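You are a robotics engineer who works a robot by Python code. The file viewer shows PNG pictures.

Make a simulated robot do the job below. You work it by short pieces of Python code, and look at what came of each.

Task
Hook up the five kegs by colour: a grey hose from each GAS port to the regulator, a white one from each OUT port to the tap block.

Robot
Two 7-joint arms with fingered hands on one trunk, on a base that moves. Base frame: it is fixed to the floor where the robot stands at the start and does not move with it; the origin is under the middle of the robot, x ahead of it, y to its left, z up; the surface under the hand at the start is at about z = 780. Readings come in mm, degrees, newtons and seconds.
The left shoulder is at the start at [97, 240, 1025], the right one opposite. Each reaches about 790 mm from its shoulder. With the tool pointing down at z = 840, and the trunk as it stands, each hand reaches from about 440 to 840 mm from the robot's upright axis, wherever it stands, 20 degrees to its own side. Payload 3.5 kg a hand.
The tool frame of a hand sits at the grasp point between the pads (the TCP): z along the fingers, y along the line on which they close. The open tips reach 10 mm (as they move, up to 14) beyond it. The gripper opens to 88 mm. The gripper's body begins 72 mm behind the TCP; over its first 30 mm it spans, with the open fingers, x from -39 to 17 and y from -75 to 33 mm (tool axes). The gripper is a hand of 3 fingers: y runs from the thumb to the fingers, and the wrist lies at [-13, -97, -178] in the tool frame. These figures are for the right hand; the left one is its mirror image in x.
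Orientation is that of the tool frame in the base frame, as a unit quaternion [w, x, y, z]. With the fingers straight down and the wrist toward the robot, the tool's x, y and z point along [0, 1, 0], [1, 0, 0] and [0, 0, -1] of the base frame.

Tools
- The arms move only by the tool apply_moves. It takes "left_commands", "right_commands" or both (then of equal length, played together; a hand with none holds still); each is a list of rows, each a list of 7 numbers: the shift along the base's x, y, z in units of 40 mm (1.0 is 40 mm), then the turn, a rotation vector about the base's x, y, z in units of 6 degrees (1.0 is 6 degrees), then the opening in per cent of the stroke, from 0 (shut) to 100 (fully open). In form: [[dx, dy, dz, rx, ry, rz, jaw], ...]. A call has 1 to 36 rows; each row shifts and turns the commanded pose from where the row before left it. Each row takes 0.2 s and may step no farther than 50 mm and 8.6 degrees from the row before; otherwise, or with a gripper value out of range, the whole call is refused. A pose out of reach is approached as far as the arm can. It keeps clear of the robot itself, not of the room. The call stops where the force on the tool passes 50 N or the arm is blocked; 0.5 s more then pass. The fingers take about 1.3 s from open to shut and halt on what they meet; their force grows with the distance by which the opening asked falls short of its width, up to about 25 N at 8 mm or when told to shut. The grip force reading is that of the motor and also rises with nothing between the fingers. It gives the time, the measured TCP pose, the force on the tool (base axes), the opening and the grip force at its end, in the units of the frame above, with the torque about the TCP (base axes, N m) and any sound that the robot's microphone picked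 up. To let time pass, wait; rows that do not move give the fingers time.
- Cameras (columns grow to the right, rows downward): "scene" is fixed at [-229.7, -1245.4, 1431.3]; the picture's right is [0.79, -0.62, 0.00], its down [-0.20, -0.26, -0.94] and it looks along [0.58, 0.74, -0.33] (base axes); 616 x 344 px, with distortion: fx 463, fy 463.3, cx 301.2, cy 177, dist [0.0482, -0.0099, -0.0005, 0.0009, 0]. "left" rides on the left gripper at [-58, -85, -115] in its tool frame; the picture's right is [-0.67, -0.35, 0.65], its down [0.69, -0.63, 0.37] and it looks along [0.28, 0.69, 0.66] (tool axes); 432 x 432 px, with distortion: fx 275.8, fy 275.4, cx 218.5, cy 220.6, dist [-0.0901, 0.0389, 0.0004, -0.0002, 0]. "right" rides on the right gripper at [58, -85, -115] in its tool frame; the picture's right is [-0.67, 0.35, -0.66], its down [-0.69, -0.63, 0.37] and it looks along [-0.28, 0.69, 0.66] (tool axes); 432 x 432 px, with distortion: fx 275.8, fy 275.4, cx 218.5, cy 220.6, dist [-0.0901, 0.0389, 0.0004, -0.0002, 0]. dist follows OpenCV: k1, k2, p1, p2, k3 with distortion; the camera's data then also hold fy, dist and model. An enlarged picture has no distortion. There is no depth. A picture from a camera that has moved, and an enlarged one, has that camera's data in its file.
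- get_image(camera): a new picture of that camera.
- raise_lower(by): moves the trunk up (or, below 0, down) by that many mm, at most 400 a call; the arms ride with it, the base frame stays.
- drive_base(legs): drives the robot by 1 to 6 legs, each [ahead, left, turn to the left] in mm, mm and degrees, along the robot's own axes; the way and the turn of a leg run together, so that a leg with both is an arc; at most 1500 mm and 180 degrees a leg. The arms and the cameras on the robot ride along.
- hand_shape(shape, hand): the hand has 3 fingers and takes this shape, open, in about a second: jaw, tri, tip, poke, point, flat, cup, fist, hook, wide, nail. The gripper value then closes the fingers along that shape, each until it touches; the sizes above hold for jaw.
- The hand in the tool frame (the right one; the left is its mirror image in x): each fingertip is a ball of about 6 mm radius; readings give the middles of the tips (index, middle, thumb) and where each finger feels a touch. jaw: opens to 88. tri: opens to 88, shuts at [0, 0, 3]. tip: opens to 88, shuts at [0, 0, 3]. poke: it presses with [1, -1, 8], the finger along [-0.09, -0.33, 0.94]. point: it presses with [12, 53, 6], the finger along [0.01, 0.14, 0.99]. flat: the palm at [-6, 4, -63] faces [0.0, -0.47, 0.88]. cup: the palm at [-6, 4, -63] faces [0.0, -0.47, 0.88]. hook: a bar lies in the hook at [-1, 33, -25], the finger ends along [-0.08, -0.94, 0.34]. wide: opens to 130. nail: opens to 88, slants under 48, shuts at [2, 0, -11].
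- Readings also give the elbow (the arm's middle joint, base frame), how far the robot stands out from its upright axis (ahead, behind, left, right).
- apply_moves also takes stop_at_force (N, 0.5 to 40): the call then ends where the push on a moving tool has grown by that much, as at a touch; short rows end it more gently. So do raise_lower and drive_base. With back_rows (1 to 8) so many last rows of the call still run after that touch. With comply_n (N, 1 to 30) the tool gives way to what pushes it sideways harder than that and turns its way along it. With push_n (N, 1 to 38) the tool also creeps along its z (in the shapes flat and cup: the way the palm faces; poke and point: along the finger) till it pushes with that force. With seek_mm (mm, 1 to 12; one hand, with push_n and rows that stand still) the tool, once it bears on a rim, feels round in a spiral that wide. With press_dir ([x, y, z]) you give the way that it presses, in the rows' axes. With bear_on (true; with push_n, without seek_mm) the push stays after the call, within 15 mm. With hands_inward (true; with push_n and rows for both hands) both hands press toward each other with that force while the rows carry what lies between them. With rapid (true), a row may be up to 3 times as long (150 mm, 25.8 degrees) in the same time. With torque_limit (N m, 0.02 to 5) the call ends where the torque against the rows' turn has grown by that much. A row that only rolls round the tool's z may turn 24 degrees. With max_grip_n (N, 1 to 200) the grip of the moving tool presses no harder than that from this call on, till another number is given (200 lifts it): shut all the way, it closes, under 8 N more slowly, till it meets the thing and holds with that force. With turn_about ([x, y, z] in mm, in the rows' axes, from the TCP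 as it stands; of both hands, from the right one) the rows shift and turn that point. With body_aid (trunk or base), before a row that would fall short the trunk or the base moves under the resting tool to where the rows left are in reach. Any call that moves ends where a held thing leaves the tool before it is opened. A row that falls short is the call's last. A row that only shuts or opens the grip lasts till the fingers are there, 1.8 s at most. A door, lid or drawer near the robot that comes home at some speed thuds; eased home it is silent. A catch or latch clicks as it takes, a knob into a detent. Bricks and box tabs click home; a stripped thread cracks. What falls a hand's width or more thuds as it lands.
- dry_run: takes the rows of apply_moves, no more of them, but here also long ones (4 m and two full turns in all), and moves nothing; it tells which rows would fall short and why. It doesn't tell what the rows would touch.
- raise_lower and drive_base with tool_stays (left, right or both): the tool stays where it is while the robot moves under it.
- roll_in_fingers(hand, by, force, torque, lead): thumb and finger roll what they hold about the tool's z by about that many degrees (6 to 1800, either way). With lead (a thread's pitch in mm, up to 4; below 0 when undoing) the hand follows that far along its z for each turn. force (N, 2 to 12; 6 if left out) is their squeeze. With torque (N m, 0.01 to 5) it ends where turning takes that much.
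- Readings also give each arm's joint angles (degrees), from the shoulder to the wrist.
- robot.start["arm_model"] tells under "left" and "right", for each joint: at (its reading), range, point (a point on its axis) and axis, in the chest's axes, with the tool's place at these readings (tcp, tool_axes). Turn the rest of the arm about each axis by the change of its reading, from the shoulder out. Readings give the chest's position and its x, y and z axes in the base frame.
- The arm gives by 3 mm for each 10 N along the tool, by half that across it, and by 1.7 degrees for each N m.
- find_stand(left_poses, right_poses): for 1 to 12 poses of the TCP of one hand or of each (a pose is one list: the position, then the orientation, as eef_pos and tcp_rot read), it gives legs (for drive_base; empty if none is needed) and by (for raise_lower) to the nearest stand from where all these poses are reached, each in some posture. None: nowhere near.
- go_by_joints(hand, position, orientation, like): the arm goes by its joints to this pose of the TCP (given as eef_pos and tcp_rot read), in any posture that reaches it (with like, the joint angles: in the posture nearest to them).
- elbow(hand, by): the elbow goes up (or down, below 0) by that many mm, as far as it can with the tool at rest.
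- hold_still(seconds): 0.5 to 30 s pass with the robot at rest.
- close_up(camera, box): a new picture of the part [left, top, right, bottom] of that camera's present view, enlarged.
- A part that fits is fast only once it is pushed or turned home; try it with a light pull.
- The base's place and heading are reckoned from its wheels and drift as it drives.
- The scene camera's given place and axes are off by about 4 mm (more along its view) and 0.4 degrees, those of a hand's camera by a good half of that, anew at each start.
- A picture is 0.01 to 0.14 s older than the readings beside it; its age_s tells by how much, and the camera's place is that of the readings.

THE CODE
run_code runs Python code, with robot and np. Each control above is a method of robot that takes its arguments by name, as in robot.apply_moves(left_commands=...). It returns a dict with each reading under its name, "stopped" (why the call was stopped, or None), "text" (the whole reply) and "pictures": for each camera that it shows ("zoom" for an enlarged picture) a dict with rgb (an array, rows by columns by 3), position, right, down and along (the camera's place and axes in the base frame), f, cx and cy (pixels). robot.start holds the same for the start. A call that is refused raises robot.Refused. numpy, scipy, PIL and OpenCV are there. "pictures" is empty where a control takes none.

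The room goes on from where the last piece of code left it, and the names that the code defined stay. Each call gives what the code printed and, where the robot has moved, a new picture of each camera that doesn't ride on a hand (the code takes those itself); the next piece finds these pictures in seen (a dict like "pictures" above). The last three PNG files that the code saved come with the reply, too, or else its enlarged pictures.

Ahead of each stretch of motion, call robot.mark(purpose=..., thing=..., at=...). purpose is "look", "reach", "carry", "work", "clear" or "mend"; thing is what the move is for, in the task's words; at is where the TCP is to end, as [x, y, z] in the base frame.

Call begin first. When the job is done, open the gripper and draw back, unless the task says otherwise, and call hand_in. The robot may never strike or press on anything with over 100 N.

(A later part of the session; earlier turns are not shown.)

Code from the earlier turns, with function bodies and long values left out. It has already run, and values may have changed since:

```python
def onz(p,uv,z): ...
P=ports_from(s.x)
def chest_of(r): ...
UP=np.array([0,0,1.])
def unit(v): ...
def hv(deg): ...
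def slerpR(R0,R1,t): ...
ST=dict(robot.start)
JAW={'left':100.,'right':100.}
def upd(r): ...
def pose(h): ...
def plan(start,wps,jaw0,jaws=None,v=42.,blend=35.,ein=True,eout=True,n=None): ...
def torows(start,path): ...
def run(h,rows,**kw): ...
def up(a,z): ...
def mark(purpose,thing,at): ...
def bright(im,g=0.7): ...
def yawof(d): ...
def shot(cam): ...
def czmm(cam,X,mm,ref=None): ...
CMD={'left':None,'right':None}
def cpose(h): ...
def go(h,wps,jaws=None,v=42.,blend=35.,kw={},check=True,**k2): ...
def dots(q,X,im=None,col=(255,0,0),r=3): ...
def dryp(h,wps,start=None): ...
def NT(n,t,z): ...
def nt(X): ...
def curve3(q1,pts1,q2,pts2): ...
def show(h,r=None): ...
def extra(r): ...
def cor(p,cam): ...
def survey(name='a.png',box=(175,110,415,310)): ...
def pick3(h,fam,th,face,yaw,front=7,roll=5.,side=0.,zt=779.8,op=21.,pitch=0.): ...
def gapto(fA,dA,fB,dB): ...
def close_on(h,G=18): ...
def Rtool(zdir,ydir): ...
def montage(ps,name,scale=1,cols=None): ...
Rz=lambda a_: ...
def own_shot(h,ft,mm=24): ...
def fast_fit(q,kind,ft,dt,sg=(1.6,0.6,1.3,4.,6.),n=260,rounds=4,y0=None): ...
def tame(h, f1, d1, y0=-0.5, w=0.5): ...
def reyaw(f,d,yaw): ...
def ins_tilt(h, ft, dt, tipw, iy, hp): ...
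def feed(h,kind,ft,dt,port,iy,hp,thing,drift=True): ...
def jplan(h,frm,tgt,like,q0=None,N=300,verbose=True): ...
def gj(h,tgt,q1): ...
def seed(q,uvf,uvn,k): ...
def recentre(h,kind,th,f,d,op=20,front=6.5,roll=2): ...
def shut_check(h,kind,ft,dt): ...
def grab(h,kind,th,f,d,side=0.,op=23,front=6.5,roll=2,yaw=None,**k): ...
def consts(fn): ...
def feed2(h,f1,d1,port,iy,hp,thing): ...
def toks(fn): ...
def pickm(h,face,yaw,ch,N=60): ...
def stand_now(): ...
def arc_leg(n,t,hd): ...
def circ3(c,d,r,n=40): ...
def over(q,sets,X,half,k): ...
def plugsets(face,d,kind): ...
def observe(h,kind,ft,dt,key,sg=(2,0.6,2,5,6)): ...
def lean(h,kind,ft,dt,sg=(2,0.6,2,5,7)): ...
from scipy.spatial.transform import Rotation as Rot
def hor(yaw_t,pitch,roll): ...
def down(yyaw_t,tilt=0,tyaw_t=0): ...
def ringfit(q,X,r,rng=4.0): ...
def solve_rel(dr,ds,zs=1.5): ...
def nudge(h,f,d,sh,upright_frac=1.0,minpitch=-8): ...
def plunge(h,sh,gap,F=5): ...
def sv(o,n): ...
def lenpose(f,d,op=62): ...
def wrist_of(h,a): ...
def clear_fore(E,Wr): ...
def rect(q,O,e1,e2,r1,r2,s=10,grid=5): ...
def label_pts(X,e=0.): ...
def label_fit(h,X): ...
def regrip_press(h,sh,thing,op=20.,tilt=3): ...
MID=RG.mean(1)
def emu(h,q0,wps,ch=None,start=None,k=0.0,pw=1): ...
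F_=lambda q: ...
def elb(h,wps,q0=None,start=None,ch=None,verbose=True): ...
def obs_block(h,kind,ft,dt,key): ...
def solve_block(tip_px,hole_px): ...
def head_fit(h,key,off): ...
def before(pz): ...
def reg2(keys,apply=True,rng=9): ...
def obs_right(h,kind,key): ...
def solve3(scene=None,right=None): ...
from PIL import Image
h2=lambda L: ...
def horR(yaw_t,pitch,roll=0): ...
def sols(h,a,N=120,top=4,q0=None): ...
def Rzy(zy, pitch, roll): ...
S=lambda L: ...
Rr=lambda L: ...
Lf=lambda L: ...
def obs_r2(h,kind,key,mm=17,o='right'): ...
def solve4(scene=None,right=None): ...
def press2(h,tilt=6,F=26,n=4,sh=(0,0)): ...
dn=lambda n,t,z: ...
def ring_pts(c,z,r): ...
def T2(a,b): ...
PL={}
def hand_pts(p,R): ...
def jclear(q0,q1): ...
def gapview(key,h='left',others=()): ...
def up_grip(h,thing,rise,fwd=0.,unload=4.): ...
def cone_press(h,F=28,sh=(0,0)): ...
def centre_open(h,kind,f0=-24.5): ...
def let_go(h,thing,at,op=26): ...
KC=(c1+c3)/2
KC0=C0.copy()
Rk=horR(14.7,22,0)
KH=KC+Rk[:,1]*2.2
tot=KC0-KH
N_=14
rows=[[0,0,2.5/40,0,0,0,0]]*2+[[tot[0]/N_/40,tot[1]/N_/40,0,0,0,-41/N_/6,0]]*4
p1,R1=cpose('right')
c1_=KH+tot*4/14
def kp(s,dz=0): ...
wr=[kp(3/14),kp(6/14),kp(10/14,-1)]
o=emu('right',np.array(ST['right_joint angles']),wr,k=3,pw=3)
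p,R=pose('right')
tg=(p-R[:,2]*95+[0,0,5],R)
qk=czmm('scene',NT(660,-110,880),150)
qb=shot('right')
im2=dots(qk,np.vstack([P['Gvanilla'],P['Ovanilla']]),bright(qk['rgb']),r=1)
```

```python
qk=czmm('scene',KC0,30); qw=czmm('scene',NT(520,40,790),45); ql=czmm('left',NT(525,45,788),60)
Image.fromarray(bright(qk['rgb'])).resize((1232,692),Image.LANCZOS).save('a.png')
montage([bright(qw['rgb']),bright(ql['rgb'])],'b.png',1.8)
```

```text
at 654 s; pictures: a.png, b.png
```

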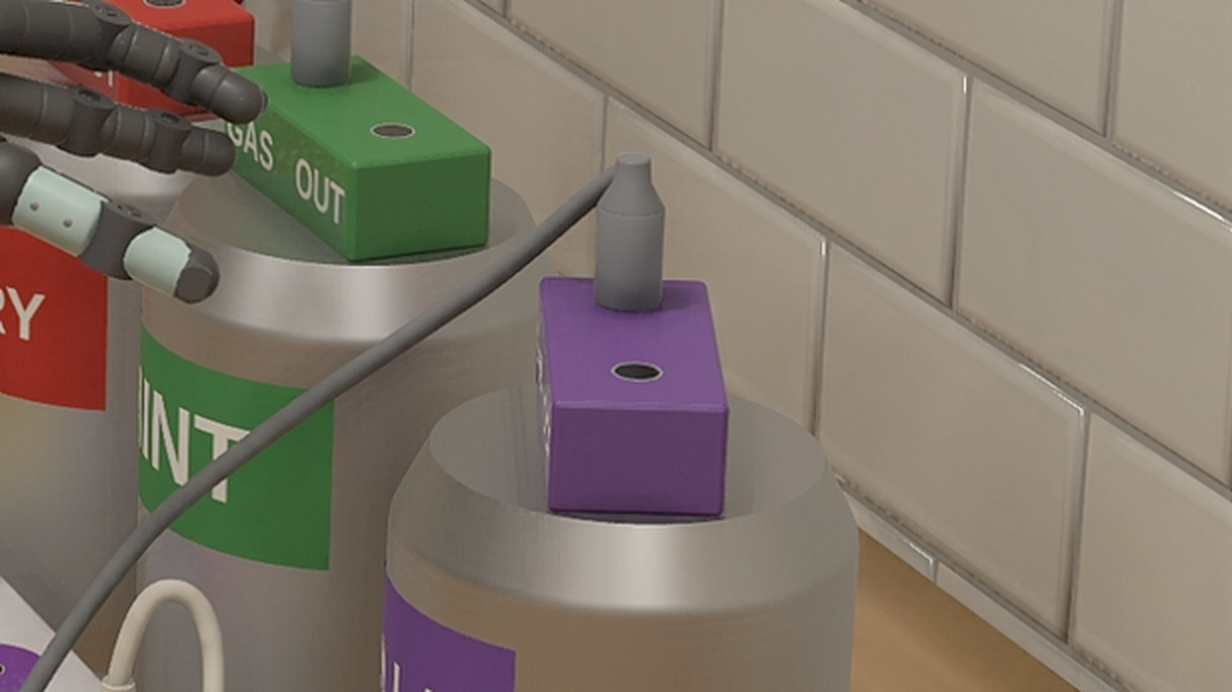

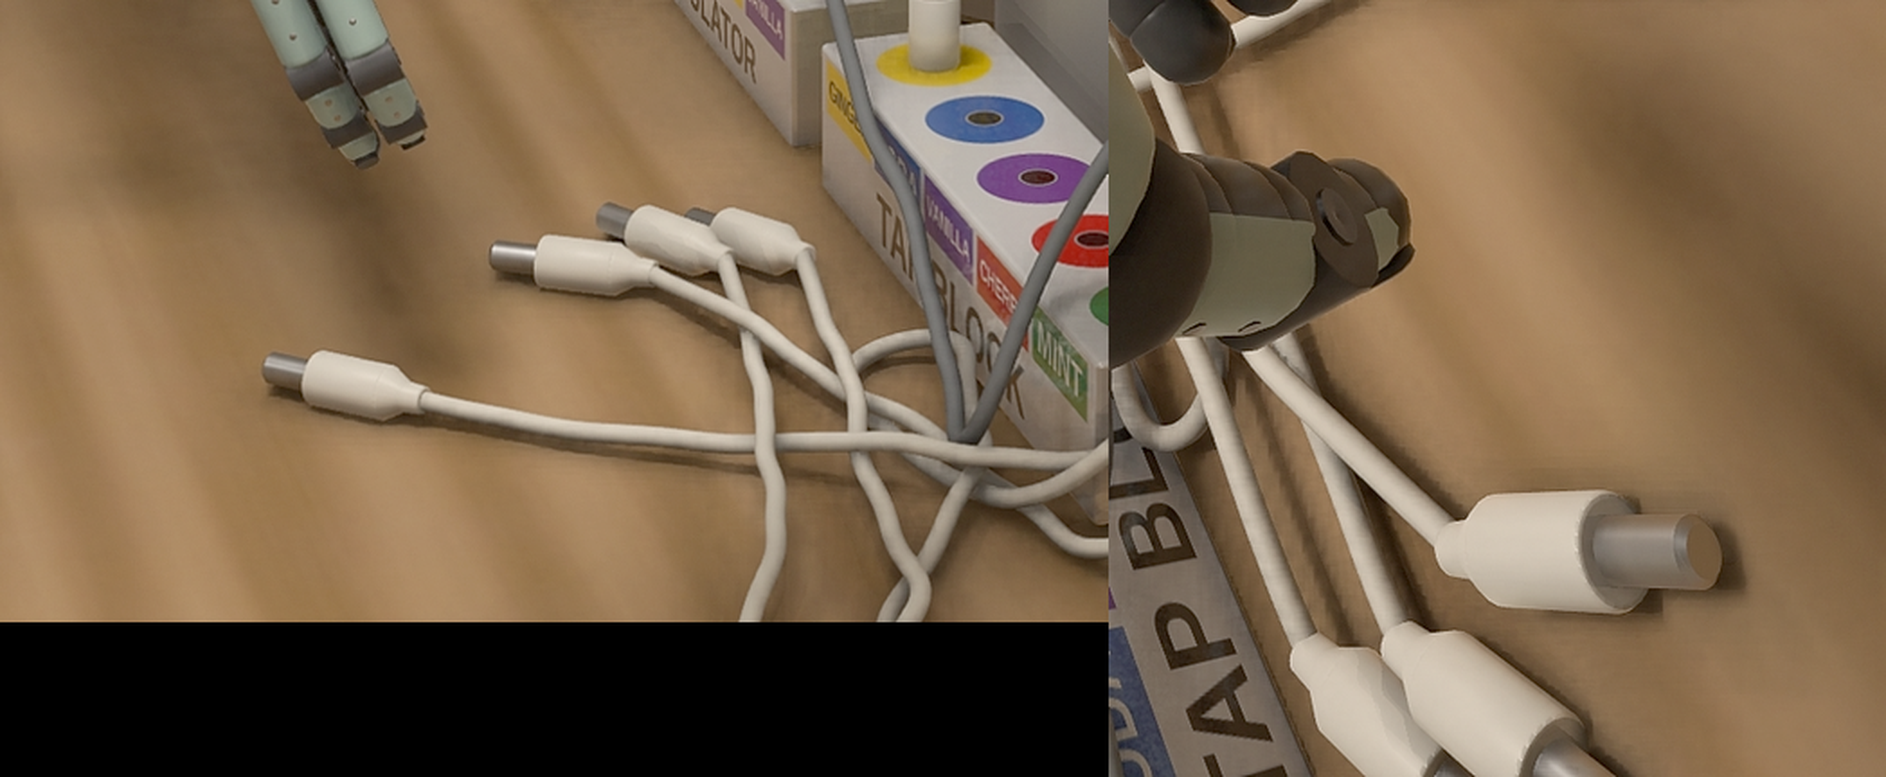

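```python
O_=onz(qk,(637/2,371.5/2),974.6); G_=onz(qk,(629/2,300/2),974.6); Om=onz(qk,(393/2,131/2),974.6)
print(nt(O_),nt(G_),np.linalg.norm(O_-G_),'mint check',nt(Om)-nt(P['Omint']))
dv=nt(G_)-nt(O_); print('head yaw',np.degrees(np.arctan2(dv[1],dv[0]))-90,'centre shift',(nt(G_)+nt(O_))/2-nt(KC0))
P['Ovanilla']=O_-(Om-P['Omint']); P['Gvanilla']=P['Ovanilla']+unit(G_-O_)*46
k=1.8
for nm,(uf,un) in dict(W3a=((636,222),(728,257)),W3b=((722,226),(808,252)),W4a=((540,260),(655,273)),W4b=((310,376),(424,400))).items():
    f_=onz(qw,(uf[0]/k,uf[1]/k),787.8); n_=onz(qw,(un[0]/k,un[1]/k),787.8); d_=unit(f_-n_); PL[nm]=(f_,d_)
    print(nm,nt(f_).round(1),'len %.1f'%np.linalg.norm(f_-n_),'yaw_t %.0f'%(yawof(d_)+18.6))
f_,d_=PL['W3b']; ch=chest_of(ST)
a,ft,dt=pick3('left','B',3,f_,yawof(d_),front=7,roll=2,op=22)
print('wrist',nt(wrist_of('left',a)).round(),'cam',nt(a[0]+a[1]@[-58,-85,-115]).round())
sols('left',a,N=150,top=4,q0=np.array(ST['left_joint angles']))
wl=[up(a,28),a]; elb('left',wl); dryp('left',wl)
```

```text
[ 738.7 -199.9  974.6] [ 758.4 -157.   974.6] 47.1884384685363 mint check [-0.2 -1.2  0. ]
head yaw -24.626292923315205 centre shift [5.2 2.1 0. ]
W3a [558.1  93.1 787.8] len 38.7 yaw_t 120
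W3b [582.2  81.5 787.8] len 32.8 yaw_t 126
W4a [522.9  76.3 787.8] len 36.5 yaw_t 146
W4b [439.8  22.3 787.8] len 37.5 yaw_t 137
wrist [686. 113. 964.] cam [631. 165. 906.]
   none
  end [  98.   16.  -65.    4.  158. -130.  -72.] elbow [ 392.  201. 1008.] min clear 185 min ez 998 err 45.3 margin 2
  end [  91.   29.  -63.   45.  157. -125.  -60.] elbow [397. 277. 992.] min clear 185 min ez 992 err 45.2 margin 2
  end [  97.   15.  -62.   14.  159. -135.  -68.] elbow [ 391.  199. 1005.] min clear 185 min ez 1005 err 39.0 margin 2
  end [  91.   28.  -62.   44.  156. -125.  -59.] elbow [397. 276. 991.] min clear 185 min ez 991 err 44.4 margin 2
v 42 8 left hand would fall short: row 8 (row 8: joint 5 at its end (1 is at the shoulder); short by 29.0 mm and 4.0 degrees; the last pose is in reach with the trunk moved by -50.0 mm; with body_aid the robot looks for a place from which the rows are in reach)
left fingertips at the last pose, as now bent (base frame): [[563.0, -120.0, 788.0], [568.0, -133.0, 788.0], [598.0, -114.0, 787.0]]
at 654 s; pictures: scene
```

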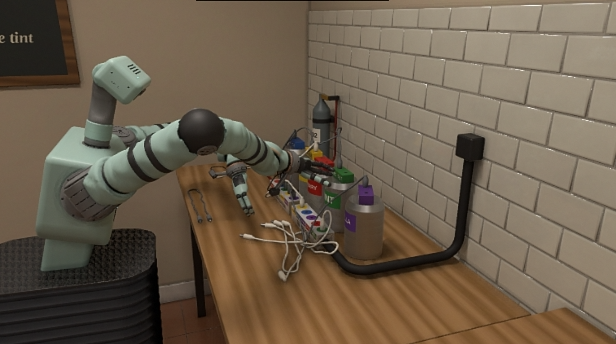

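```python
k=1.8*1886/1886.4
Sx=lambda L:[(u/k,v/k) for u,v in L]; Lx=lambda L:[((u-1108.8)/k,v/k) for u,v in L]
print('W3b',curve3(ql,Lx([(1302,632),(1270,560),(1240,490),(1215,420),(1192,350)]),qw,Sx([(806,254),(815,285),(826,320),(843,352),(855,385),(858,425)])))
print('W3a',curve3(ql,Lx([(1395,620),(1360,540),(1335,470),(1295,370)]),qw,Sx([(727,260),(738,295),(750,335),(757,370),(765,410),(767,450)])))
print('W4a',curve3(ql,Lx([(1440,530),(1385,480),(1320,420),(1260,360)]),qw,Sx([(656,274),(700,295),(750,320),(795,355),(840,388),(890,408)])))
print([nt(onz(qw,uv,z)).round() for uv,z in zip(Sx([(858,440),(767,441),(850,392)]),(795,792,788))])
```

```text
W3b [[array([597.,  42., 791.])], [array([594.,  29., 793.])], [array([591.,  16., 795.])], [array([589.,   2., 795.])], [array([587., -14., 794.])]]
W3a [[array([576.,  54., 788.])], [array([573.,  40., 788.])], [array([572.,  27., 787.])], [array([568.,   7., 787.])]]
W4a [[array([554.,  52., 788.])], [array([559.,  39., 789.]), array([577.,  29., 776.]), array([578.,  29., 775.])], [array([566.,  21., 790.]), array([567.,  20., 789.]), array([576.,  14., 782.])], [array([567.,   4., 794.]), array([568.,   4., 793.]), array([569.,   3., 792.])]]
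[array([572., -81., 795.]), array([549., -68., 792.]), array([583., -39., 788.])]
at 654 s; pictures: none, as the robot has not moved
```

```python
import inspect
q=shot('scene'); 
from PIL import Image
Image.fromarray(q['rgb']).resize((1232,688),Image.LANCZOS).save('a.png')
z1=czmm('scene',NT(540,-20,790),190)
Image.fromarray(bright(z1['rgb'])).save('b.png')
r_=shot('right'); l_=shot('left')
Image.fromarray(np.hstack([bright(l_['rgb']),bright(r_['rgb'])])).resize((1728,864),Image.LANCZOS).save('c.png')
print(z1['rgb'].shape)
print(ST.keys() if isinstance(ST,dict) else type(ST))
for h in('left','right'): print(h,np.round(nt(pose(h)[0])))
```

```text
(346, 616, 3)
dict_keys(['stopped', 'text', 't', 'left_eef_pos', 'left_tcp_rot', 'left_force', 'left_ft_torque', 'left_grip_width', 'left_grip_force', 'left_shape', 'left_fingertips', 'left_joint angles', 'left_elbow', 'right_eef_pos', 'right_tcp_rot', 'right_force', 'right_ft_torque', 'right_grip_width', 'right_grip_force', 'right_shape', 'right_fingertips', 'right_joint angles', 'right_elbow', 'trunk travel left (down, up)', 'robot x, y, heading', 'stands out', 'chest position', 'chest axes', 'pictures', 'arm_model', 'left hand out of reach, approached as far as the arm can', "left joints allow a turn about the tool's z of", 'left_mean force', 'left_touch', 'right_mean force', 'stopped in row 4 (left hand)', 'stopped in row 6 (left hand)', 'stopped in row 15 (left hand)', 'the left tool went since the first touch', 'stopped in row 2 (left hand)', 'heard', 'stopped in row 5 (left hand)', 'stopped in row 23 (left hand)', 'the left forearm leant on something, up to 14 N', 'stops so far', 'stopped in row 18 (left hand)', 'stopped in row 1 (left hand)', "right joints allow a turn about the tool's z of", 'right_touch', 'stopped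 in row 7 (right hand)'])
left [465.  47. 860.]
right [ 655. -135. 1005.]
at 654 s; pictures: a.png, b.png, c.png
```

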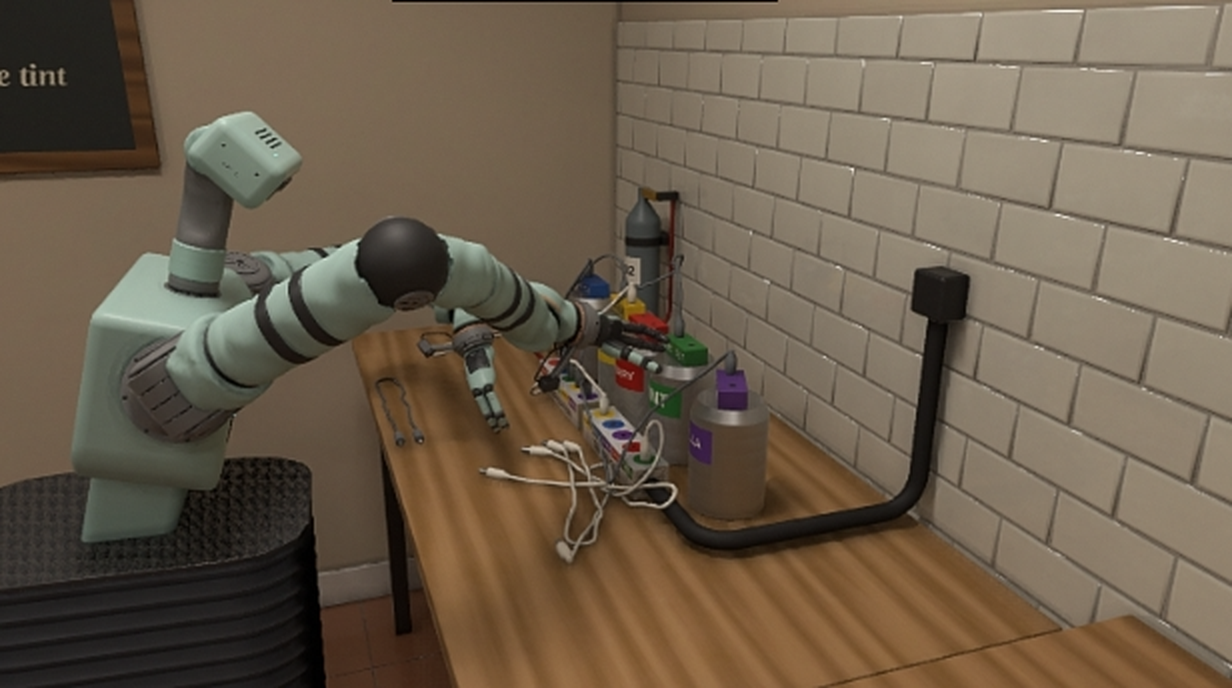

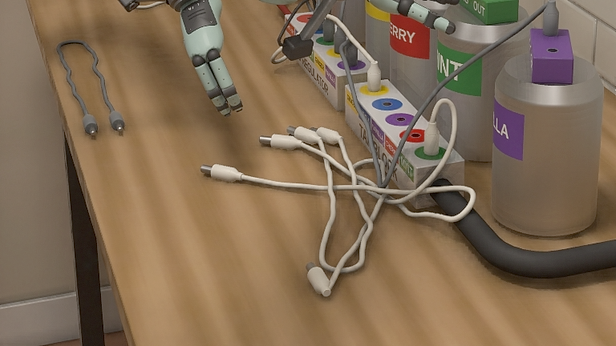

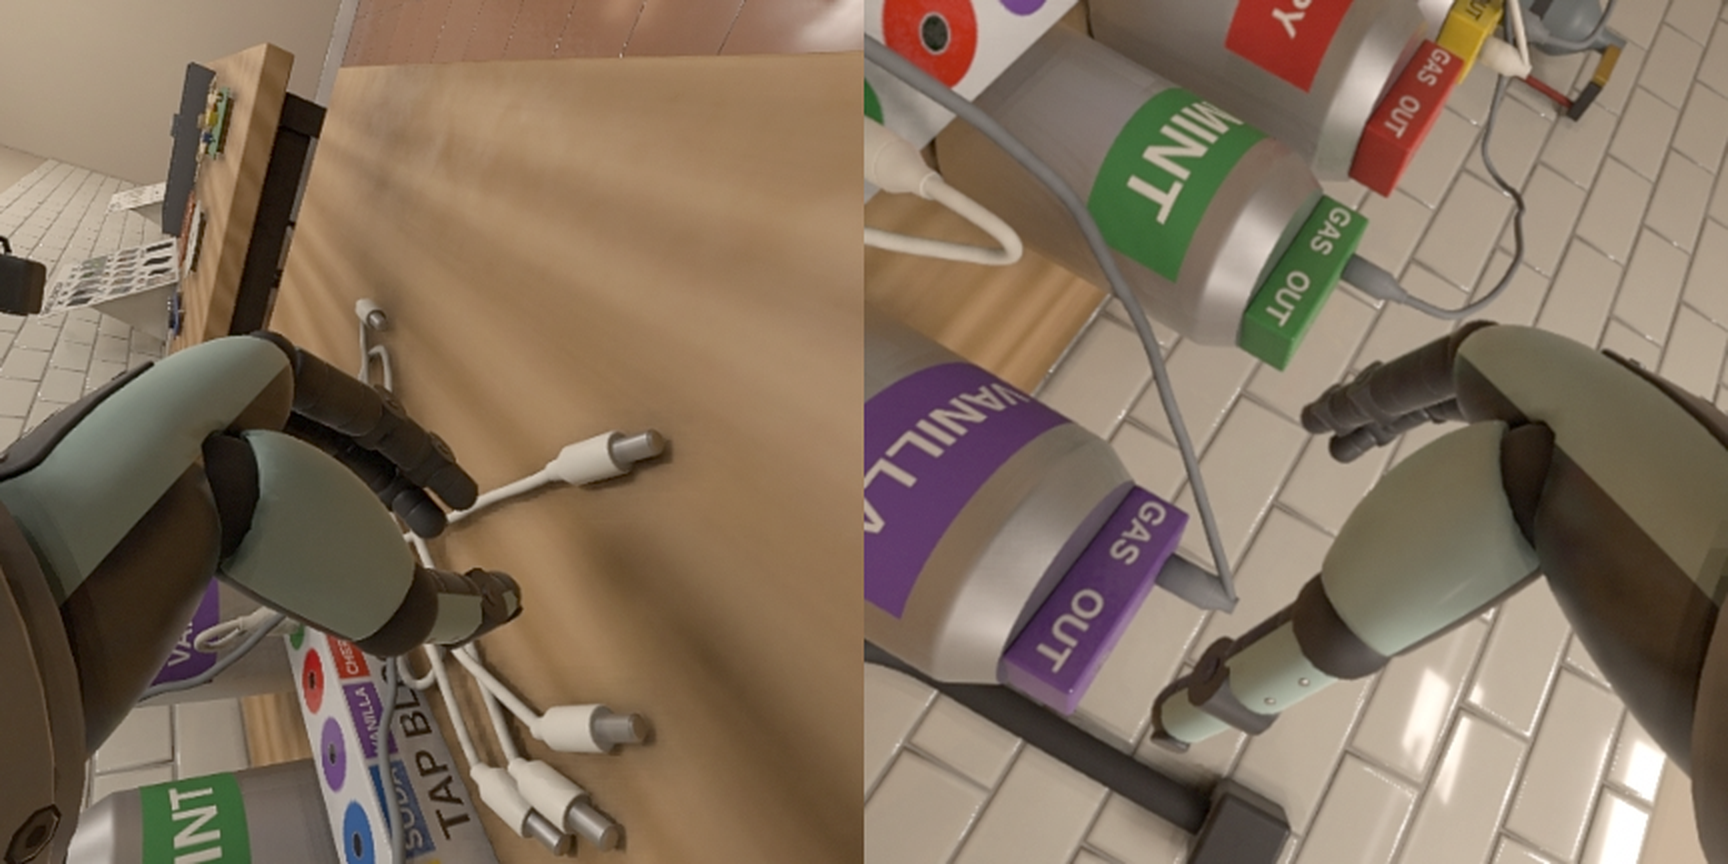

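```python
z1=czmm('scene',NT(560,-30,790),110)
Image.fromarray(bright(z1['rgb'])).resize((1232,692),Image.LANCZOS).save('a.png')
z2=czmm('scene',NT(560,-140,790),130)
Image.fromarray(bright(z2['rgb'])).resize((1232,692),Image.LANCZOS).save('b.png')
print(toks(grab)); print(toks(pick3))
```

```text
yaw to L1 yawof + NULL d CALL to L2 yaw y, yaw to L3 f to L4 reyaw + NULL f, d yaw CALL f descend + NULL h 'B' th, f y BUILD_TUPLE side, op front, roll ('side', 'op', 'front', 'roll') BUILD_CONST_KEY_MAP k DICT_MERGE CALL_FUNCTION_EX UNPACK_SEQUENCE ft, dt dz dz 1.6 bool(>) to L5 print + NULL 'not down' CALL None shut_check + NULL h, kind ft, dt CALL RETURN_VALUE
unit + NULL hv + NULL yaw CALL UP np tan + NULL|self np radians + NULL|self pitch CALL CALL * + CALL d (1, -1) GET_ITER to L3 sg pick2 + NULL h, fam th, face d, front 2.5 sg, roll * ('front', 'depth', 'roll') CALL_KW UNPACK_SEQUENCE a, ft dt a 1 BINARY_SUBSCR (2, 1) BINARY_SUBSCR 0 bool(>=) to L2 to L1 a, ft dt BUILD_TUPLE best to L1 END_FOR best UNPACK_SEQUENCE UNPACK_SEQUENCE p R ft, dt h 'right' bool(==) to L4 1 to L5 -1 m op 2 / 6.2 + y np array + NULL|self 5 m * y 3 BUILD_LIST -9 m * y 3 BUILD_LIST 0 y UNARY_NEGATIVE 2.8 BUILD_LIST BUILD_LIST CALL T T R 2 BINARY_SUBSCR @ min + NULL|self CALL 7.4 abs + NULL R (2, 2) BINARY_SUBSCR CALL * - 4.9 abs + NULL R (2, 0) BINARY_SUBSCR CALL * - low p copy + NULL|self CALL p zt low - p 2 STORE_SUBSCR unit + NULL np r_ R None 2 BUILD_SLICE 1 BUILD_TUPLE BINARY_SUBSCR 0 BUILD_TUPLE BINARY_SUBSCR CALL yh p yh side 0.7 + * + p R T np asarray + NULL|self face float CALL p - @ ft 0 ft 1 STORE_SUBSCR p R BUILD_TUPLE ft, dt BUILD_TUPLE RETURN_VALUE
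at 654 s; pictures: a.png, b.png
```

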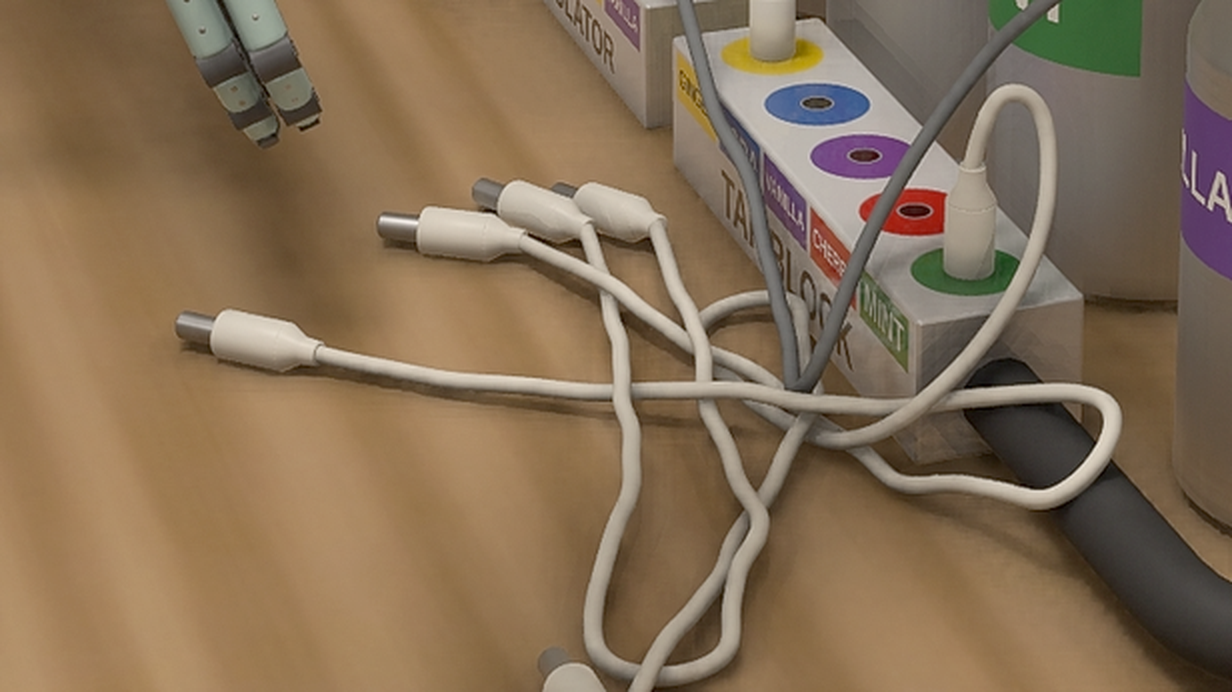

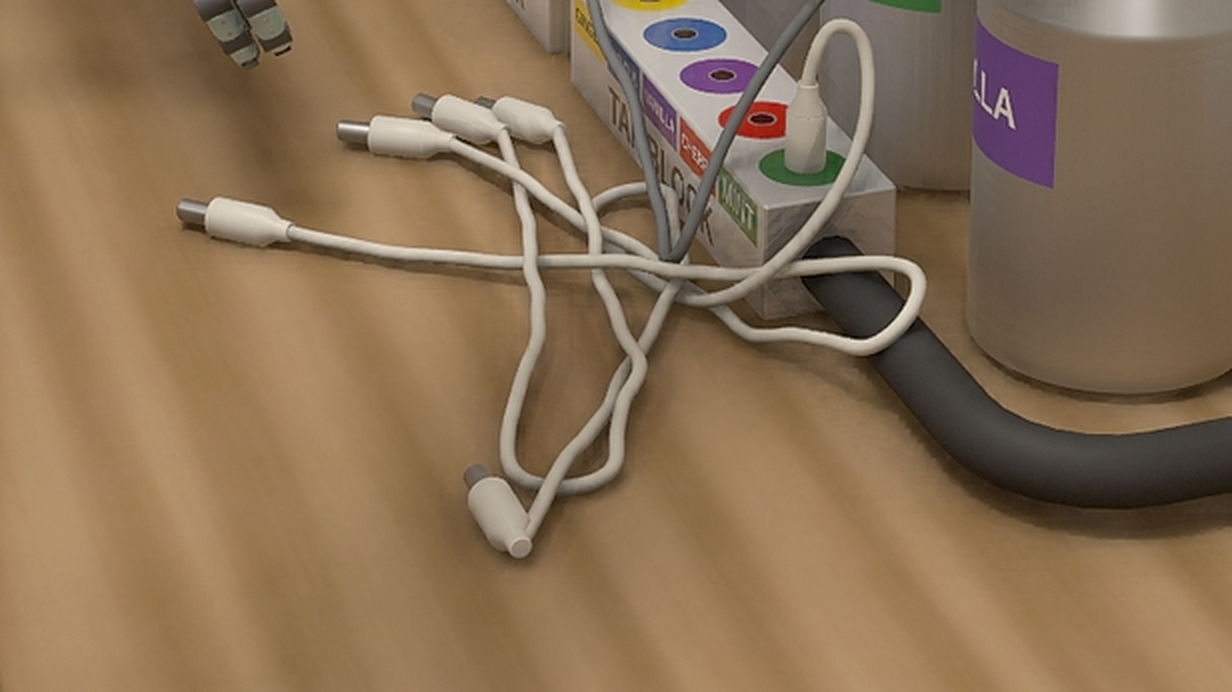

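```python
import types
fs=[k for k,v in globals().items() if isinstance(v,types.FunctionType) and v.__globals__ is globals()]
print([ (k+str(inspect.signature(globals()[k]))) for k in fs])
for f in (go,run,dryp,elb,hor,horR,let_go): print(f.__name__,':',toks(f)); print()
```

```text
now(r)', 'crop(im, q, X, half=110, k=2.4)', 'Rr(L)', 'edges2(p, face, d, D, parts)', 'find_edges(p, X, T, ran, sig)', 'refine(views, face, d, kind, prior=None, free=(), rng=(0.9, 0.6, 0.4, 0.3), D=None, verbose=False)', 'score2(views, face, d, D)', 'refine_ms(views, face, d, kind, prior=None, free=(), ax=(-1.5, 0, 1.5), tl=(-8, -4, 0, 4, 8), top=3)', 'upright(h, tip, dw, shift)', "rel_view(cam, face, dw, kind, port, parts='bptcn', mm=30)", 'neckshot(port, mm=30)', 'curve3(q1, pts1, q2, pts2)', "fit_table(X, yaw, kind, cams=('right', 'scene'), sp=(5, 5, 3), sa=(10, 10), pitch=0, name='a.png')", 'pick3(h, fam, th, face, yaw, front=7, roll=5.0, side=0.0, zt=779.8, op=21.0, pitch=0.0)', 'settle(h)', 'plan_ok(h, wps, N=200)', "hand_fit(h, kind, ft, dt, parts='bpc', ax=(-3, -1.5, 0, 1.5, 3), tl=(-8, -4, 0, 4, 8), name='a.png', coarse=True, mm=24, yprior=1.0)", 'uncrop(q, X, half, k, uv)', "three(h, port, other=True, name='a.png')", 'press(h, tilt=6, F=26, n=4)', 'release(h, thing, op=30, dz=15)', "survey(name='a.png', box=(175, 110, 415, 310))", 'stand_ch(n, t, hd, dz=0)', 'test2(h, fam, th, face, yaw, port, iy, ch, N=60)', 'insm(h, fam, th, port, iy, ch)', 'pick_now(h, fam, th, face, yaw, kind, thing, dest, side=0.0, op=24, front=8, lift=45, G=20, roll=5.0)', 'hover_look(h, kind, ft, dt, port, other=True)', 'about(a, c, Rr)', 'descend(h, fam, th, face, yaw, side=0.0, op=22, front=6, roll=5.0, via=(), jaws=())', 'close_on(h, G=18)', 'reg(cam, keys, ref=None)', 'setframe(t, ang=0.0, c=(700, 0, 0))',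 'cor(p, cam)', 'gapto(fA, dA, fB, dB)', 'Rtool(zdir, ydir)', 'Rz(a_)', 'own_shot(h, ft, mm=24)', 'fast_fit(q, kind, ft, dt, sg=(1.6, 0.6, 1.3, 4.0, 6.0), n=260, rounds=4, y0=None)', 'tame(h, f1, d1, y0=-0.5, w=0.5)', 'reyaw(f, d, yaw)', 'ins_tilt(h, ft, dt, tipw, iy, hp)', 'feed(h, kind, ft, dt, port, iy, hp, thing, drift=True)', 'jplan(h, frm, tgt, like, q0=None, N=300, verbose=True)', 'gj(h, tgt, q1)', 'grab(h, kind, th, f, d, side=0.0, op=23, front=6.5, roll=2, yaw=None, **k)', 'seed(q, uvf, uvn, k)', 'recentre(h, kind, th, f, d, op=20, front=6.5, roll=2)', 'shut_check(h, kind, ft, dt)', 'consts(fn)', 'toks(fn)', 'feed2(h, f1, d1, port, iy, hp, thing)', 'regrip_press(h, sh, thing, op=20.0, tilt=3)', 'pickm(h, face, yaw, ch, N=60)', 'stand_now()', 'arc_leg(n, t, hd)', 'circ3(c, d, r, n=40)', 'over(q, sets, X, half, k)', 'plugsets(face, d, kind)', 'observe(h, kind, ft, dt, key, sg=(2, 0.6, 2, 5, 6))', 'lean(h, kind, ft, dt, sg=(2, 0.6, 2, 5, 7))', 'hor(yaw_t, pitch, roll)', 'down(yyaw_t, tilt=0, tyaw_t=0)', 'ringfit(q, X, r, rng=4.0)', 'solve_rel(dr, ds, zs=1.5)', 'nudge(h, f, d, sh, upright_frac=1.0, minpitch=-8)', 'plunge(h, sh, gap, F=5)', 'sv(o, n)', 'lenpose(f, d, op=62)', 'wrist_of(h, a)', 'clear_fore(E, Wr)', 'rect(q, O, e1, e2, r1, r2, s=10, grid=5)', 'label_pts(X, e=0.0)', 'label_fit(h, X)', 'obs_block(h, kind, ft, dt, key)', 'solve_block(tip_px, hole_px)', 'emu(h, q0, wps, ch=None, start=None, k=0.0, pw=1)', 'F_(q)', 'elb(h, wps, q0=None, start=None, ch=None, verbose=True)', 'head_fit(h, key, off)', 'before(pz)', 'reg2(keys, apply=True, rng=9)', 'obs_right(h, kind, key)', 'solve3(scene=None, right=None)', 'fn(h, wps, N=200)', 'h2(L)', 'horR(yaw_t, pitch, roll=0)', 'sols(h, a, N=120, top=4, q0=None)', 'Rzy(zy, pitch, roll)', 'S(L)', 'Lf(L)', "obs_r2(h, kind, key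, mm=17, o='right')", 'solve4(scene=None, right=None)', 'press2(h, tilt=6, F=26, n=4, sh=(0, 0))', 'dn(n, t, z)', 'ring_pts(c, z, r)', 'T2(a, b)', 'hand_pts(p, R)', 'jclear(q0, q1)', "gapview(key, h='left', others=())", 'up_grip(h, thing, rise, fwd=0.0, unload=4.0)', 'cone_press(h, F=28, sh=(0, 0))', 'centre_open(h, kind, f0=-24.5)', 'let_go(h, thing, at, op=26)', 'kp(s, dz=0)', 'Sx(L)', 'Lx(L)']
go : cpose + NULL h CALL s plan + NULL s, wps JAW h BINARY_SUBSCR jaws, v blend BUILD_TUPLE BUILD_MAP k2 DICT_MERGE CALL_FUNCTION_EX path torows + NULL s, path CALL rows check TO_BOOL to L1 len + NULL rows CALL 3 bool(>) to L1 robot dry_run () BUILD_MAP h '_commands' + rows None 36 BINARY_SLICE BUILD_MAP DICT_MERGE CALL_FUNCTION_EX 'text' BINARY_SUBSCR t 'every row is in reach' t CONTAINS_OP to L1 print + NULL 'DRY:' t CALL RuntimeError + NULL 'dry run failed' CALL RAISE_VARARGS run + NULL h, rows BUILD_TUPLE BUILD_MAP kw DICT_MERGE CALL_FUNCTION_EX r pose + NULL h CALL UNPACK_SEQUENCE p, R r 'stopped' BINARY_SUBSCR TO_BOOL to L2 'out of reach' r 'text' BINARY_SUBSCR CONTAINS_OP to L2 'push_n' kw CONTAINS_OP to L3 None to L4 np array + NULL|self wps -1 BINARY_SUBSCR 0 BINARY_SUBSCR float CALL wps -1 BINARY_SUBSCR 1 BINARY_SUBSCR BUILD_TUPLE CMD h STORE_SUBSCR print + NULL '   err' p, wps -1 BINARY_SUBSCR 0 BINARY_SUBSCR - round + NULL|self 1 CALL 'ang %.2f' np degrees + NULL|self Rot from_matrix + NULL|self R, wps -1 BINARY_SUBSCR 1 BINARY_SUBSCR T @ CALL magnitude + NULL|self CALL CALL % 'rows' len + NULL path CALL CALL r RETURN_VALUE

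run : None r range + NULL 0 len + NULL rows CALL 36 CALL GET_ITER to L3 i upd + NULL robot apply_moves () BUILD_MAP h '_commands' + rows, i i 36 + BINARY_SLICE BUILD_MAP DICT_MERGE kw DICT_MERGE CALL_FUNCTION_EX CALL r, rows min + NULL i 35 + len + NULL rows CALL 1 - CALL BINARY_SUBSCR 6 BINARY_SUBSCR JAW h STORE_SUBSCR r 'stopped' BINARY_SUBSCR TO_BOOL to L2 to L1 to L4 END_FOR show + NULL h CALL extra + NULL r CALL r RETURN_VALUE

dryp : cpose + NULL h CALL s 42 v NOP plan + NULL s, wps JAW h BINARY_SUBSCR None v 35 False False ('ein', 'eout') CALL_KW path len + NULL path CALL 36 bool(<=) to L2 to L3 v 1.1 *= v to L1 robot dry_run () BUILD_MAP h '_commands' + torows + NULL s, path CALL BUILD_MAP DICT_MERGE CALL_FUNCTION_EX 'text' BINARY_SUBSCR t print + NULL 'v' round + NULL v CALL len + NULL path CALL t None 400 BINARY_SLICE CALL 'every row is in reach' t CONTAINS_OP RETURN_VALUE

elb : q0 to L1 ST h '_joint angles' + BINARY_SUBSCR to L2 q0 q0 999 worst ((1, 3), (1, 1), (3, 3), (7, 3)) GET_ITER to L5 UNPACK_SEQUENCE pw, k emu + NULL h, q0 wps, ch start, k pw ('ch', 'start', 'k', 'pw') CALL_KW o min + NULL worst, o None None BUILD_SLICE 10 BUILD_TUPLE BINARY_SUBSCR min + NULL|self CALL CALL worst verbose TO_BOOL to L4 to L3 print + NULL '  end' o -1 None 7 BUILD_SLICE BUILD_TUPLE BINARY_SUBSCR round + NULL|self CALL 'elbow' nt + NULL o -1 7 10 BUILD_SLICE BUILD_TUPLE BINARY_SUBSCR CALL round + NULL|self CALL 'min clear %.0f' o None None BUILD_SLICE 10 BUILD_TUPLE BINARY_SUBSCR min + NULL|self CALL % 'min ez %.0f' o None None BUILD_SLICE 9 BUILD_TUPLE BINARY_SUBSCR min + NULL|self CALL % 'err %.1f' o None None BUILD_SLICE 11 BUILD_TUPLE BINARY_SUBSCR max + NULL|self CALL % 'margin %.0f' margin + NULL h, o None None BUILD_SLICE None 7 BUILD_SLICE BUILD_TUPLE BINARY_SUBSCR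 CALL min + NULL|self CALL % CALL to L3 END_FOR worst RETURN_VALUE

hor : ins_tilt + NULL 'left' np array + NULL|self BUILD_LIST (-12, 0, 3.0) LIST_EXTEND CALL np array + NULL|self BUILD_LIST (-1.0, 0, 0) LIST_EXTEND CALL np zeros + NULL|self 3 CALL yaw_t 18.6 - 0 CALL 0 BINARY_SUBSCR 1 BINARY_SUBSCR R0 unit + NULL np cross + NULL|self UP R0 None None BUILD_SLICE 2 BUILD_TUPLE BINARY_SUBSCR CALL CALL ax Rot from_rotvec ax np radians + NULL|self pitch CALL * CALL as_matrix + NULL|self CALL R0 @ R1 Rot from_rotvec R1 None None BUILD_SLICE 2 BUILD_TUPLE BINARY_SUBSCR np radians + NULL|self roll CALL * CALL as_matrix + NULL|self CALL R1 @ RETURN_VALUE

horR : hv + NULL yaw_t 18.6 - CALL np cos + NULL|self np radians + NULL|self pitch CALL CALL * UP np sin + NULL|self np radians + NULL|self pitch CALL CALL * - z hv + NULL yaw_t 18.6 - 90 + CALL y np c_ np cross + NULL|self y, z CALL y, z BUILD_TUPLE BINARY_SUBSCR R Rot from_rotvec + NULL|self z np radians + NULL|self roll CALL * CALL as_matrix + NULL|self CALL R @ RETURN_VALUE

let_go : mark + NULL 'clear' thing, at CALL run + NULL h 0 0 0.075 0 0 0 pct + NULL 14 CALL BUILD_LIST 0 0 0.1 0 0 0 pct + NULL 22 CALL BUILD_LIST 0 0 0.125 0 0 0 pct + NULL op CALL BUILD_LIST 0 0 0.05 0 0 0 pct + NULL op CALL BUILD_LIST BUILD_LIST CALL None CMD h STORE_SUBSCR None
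at 654 s; pictures: none, as the robot has not moved
```

```python
def dwn(yaw_t,tilt=0):
    y0=hv(yaw_t-18.6); a=np.radians(tilt)
    z=-UP*np.cos(a)+y0*np.sin(a); y=y0*np.cos(a)+UP*np.sin(a)
    return np.c_[np.cross(y,z),y,z]
def go2(wl,wr,jl=None,jr=None,v=42.,blend=35.,kw={},delay=(0,0)):
    R_={}
    for h,w,j,dl in(('left',wl,jl,delay[0]),('right',wr,jr,delay[1])):
        s=cpose(h); path=plan(s,w,JAW[h],j,v,blend); R_[h]=[[0,0,0,0,0,0,JAW[h]]]*dl+[list(x) for x in torows(s,path)]
    n=max(len(x) for x in R_.values())
    for h in R_: R_[h]+= [[0,0,0,0,0,0,R_[h][-1][6]]]*(n-len(R_[h]))
    t=robot.dry_run(left_commands=R_['left'][:36],right_commands=R_['right'][:36])['text']
    if 'fall short' in t or 'falls short' in t or 'every row is in reach' not in t: print('DRY',t); raise RuntimeError
    for i in range(0,n,36):
        r=robot.apply_moves(left_commands=R_['left'][i:i+36],right_commands=R_['right'][i:i+36],**kw); upd(r)
        for h in R_: JAW[h]=R_[h][min(i+35,n-1)][6]
        if r['stopped']: print('STOPPED',r['stopped']); break
    for h,w in(('left',wl),('right',wr)):
        CMD[h]=None if r['stopped'] else (np.array(w[-1][0],float),w[-1][1]); show(h)
    extra(r); print('rows',n); return r
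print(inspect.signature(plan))
ch=chest_of(ST)
aL,_,_=pick3('left','B',3,NT(490,190,787.8),150-18.6,front=7,roll=2,op=23)
print(nt(aL[0]).round(),aL[1].round(2))
HL=(aL[0]+dn(-20,140,85),aL[1])
wl=[HL]
dryp('left',wl); elb('left',wl)
HR=(NT(590,30,850),dwn(-13,9))
p,R=cpose('right')
Rm=Rot.from_matrix([R,HR[1]]); from scipy.spatial.transform import Slerp
sl=Slerp([0,1],Rm)
wr=[(NT(570,-100,995),sl(0.35).as_matrix()),(NT(560,0,915),sl(0.85).as_matrix()),HR]
dryp('right',wr); elb('right',wr)
wr2=wr+[(NT(596,32,790),HR[1]),(NT(590,40,830),HR[1]),(NT(535,160,825),dwn(55,3)),(NT(540,160,792),dwn(65,3))]
dryp('right',wr2); elb('right',wr2)
```

```text
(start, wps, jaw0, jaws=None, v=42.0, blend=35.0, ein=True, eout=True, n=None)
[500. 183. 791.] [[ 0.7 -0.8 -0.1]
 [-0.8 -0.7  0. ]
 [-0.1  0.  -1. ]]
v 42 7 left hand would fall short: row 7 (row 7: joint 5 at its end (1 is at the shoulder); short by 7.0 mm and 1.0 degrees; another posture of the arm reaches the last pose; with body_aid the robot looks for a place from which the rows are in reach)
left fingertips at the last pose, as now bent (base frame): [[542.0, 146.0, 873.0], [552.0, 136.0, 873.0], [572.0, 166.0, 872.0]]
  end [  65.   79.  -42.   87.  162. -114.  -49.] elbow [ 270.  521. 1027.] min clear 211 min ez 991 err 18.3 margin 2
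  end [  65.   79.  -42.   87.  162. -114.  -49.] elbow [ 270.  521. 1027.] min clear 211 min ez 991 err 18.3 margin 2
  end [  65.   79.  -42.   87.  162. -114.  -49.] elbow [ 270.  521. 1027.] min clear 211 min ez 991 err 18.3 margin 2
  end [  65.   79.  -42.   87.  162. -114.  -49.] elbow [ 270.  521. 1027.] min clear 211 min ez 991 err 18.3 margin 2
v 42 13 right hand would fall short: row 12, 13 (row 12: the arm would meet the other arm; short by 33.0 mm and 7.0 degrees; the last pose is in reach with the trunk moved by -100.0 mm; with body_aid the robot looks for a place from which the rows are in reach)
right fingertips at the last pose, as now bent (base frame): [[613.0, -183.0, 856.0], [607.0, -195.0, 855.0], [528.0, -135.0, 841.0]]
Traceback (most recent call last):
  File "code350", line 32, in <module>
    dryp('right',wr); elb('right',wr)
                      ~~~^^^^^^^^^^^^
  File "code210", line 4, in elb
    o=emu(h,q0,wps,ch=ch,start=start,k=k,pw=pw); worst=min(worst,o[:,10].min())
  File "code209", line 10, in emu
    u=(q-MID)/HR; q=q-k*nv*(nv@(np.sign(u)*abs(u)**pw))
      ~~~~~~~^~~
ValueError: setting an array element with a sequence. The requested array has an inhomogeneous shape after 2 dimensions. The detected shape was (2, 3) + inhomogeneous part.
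at 654 s; pictures: scene
```

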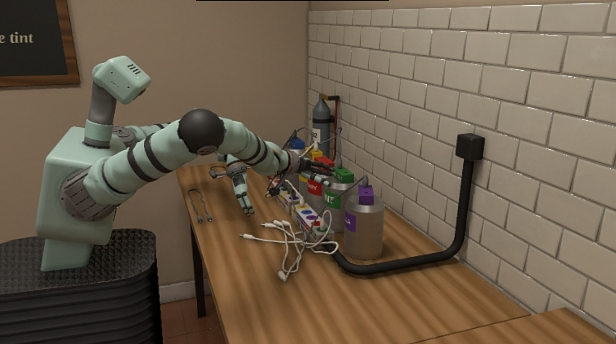

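```python
import dis
used=set()
def names(c):
    for i in dis.get_instructions(c):
        if i.opname in('LOAD_GLOBAL',): used.add(i.argval)
    for k in c.co_consts:
        if isinstance(k,types.CodeType): names(k)
for k in fs: names(globals()[k].__code__)
import builtins
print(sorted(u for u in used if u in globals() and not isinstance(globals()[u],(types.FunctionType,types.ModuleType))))
print(MID)
am=robot.start['arm_model']['left']
print(type(am), am.keys() if isinstance(am,dict) else len(am))
print(toks(emu))
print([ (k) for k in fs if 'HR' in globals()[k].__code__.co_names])
```

```text
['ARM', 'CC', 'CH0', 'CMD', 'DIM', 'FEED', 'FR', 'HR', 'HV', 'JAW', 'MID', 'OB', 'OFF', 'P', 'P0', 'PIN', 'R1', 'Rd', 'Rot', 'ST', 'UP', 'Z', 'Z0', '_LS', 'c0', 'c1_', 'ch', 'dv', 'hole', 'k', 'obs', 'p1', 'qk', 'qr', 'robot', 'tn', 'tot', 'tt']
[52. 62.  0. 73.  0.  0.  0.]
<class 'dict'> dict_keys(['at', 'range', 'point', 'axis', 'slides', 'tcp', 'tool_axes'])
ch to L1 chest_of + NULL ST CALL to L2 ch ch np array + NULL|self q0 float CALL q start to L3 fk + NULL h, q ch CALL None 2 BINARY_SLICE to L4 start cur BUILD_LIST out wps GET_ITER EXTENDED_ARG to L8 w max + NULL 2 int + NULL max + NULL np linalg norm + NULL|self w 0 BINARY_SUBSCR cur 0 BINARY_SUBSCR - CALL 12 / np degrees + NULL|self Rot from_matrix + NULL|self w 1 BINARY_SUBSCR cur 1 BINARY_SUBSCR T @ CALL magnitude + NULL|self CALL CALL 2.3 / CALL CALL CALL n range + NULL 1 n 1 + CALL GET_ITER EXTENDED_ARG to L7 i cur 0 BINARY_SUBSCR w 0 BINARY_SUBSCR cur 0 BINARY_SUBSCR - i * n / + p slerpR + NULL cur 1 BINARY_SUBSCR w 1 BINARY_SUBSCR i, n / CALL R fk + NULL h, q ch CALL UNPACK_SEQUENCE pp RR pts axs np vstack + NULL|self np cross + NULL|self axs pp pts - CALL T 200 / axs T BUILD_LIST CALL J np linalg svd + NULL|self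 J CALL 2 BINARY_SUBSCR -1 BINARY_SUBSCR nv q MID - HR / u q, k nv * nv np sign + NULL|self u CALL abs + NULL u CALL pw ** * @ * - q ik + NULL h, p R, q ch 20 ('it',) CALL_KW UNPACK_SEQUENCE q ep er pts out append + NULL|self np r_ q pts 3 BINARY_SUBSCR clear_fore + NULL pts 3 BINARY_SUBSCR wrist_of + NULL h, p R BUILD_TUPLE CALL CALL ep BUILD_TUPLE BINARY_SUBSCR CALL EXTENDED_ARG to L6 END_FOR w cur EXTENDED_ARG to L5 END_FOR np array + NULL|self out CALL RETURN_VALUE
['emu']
at 654 s; pictures: none, as the robot has not moved
```

```python
rg=np.array(am['range']); print(rg.tolist()); HR=(rg[:,1]-rg[:,0])/2
ch=chest_of(ST)
for yw,face in((150,(490,190)),(170,(490,190)),(170,(480,150))):
    aL,ft_,dt_=pick3('left','B',3,NT(*face,787.8),yw-18.6,front=7,roll=2,op=23)
    print(yw,face); s_=sols('left',aL); 
insp=ins_tilt('left',ft_,dt_,P['Tcherry']+[0,0,9],-18,7.5)
print(type(insp),len(insp)); print(nt(insp[0][0]).round())
s_=sols('left',insp[0])
```

```text
[[-66.0, 170.0], [-23.0, 147.0], [-147.0, 147.0], [2.0, 144.0], [-164.0, 164.0], [-164.0, 164.0], [-172.0, 172.0]]
150 (490, 190)
    [ 77.  58. -60.  83. -90.  97.  71.] m 61 elbow [345. 438. 989.] dq 
    [ 109.   60. -114.   83.  -45.   73.   58.] m 33 elbow [ 365.  405. 1105.] dq 
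    [  60.   42.  -24.   82.  141. -129.  -27.] m 23 elbow [329. 400. 894.] dq 
    [  59.   38.  -19.   82. -141.  136.   55.] m 23 elbow [327. 388. 882.] dq 
170 (490, 190)
    [  59.   54.  -34.   91. -108.   97.   93.] m 53 elbow [311. 452. 926.] dq 
    [ 93.  69. -90.  92. -61.  63.  90.] m 52 elbow [ 336.  459. 1064.] dq 
    [  53.   43.  -18.   91.  127. -116.  -17.] m 37 elbow [304. 419. 875.] dq 
    [ 83.  68. -75.  92. 145. -70. -48.] m 19 elbow [ 329.  467. 1031.] dq 
170 (480, 150)
    [  60.   50.  -35.   94. -111.   96.  100.] m 50 elbow [320. 434. 916.] dq 
    [ 99.  65. -97.  95. -57.  55.  95.] m 49 elbow [ 350.  437. 1078.] dq 
    [  55.   42.  -24.   93.  124. -109.  -16.] m 40 elbow [312. 410. 879.] dq 
    [ 87.  65. -79.  95. 142. -64. -45.] m 22 elbow [ 343.  450. 1036.] dq 
<class 'tuple'> 2
[652. -51. 868.]
    [ 84.  33. -76.  88.  -6. -46.  24.] m 56 elbow [386. 311. 957.] dq 
    [ 115.   28. -120.   88.   -2.  -60.   74.] m 27 elbow [ 399.  245. 1093.] dq 
    [ 109.   31. -111.   88.  146.   57. -146.] m 18 elbow [ 402.  267. 1069.] dq 
    [ 73.  29. -61.  88. 155.  42. 162.] m 9 elbow [365. 309. 906.] dq
at 654 s; pictures: none, as the robot has not moved
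```

```python
aL,_,_=pick3('left','B',3,NT(480,175,787.8),180-18.6,front=7,roll=2,op=23)
wait_L=(NT(455,320,875),hor(0,75,0))
wl=[wait_L]
dryp('left',wl); elb('left',wl)
dryp('left',wl+[(aL[0]+[0,0,40],aL[1]),aL]); elb('left',wl+[(aL[0]+[0,0,40],aL[1]),aL])
hovR=(NT(590,30,850),dwn(-13,9))
pR,RR_=cpose('right')
wr=[(NT(570,-100,995),slerpR(RR_,hovR[1],0.35)),(NT(560,0,915),slerpR(RR_,hovR[1],0.85)),hovR]
elb('right',wr)
wr2=wr+[(NT(596,32,790),hovR[1]),(NT(590,40,830),hovR[1]),(NT(520,165,825),dwn(70,3)),(NT(535,160,792),dwn(90,3))]
elb('right',wr2)
for w in wr2[2:]: print(nt(wrist_of('right',w)).round())
print(nt(wrist_of('left',wait_L)).round())
```

```text
v 42 7 every row is in reach
left fingertips at the last pose, as now bent (base frame): [[525.0, 144.0, 870.0], [538.0, 140.0, 874.0], [541.0, 176.0, 871.0]]
  end [ 49. 103. -38. 116. 144. -57. -58.] elbow [ 176.  558. 1103.] min clear 254 min ez 1037 err 0.0 margin 20
  end [ 60. 105. -51. 117. 145. -55. -60.] elbow [ 177.  555. 1112.] min clear 254 min ez 1038 err 0.0 margin 19
  end [ 63. 105. -54. 117. 145. -54. -61.] elbow [ 177.  555. 1113.] min clear 254 min ez 1039 err 0.0 margin 19
  end [ 66. 105. -57. 117. 145. -54. -61.] elbow [ 178.  555. 1115.] min clear 254 min ez 1039 err 0.0 margin 19
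v 42 11 every row is in reach
left fingertips at the last pose, as now bent (base frame): [[512.0, -5.0, 788.0], [526.0, -10.0, 788.0], [528.0, 26.0, 787.0]]
  end [ 63.  63. -46.  99. 126. -77. -24.] elbow [306. 476. 961.] min clear 182 min ez 961 err 0.0 margin 20
  end [ 70.  67. -57.  99. 130. -69. -29.] elbow [312. 480. 993.] min clear 185 min ez 993 err 0.0 margin 19
  end [ 72.  68. -60.  99. 130. -67. -31.] elbow [313. 480. 999.] min clear 185 min ez 999 err 0.0 margin 19
  end [ 75.  69. -65. 100. 132. -64. -33.] elbow [ 316.  480. 1011.] min clear 185 min ez 1011 err 0.0 margin 19
  end [  96.   26.  -70.   86.   71. -109.  123.] elbow [ 366. -224. 1007.] min clear 227 min ez 1007 err 0.1 margin 26
  end [113.  28. -93.  86.  80. -91. 128.] elbow [ 367. -212. 1091.] min clear 231 min ez 1091 err 0.2 margin 25
  end [109.  28. -88.  86.  78. -95. 127.] elbow [ 368. -217. 1074.] min clear 231 min ez 1074 err 0.1 margin 26
  end [ 118.   28. -101.   86.   82.  -85.  129.] elbow [ 363. -201. 1117.] min clear 231 min ez 1117 err 0.2 margin 25
  end [ 85.   6. -44.  54. 102. -82. -20.] elbow [ 344. -147.  937.] min clear 156 min ez 936 err 0.2 margin 26
  end [ 91.  12. -61.  54. 115. -70. -24.] elbow [ 357. -161.  970.] min clear 171 min ez 970 err 0.2 margin 25
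  end [ 91.  12. -60.  54. 114. -71. -24.] elbow [ 356. -160.  968.] min clear 171 min ez 968 err 0.2 margin 26
  end [ 96.  14. -72.  54. 124. -63. -28.] elbow [ 363. -164.  993.] min clear 171 min ez 993 err 0.2 margin 25
[ 467.   45. 1011.]
[473.  47. 951.]
[467.  55. 991.]
[496.  61. 998.]
[548.  54. 965.]
[ 421.  417. 1050.]
at 654 s; pictures: scene
```

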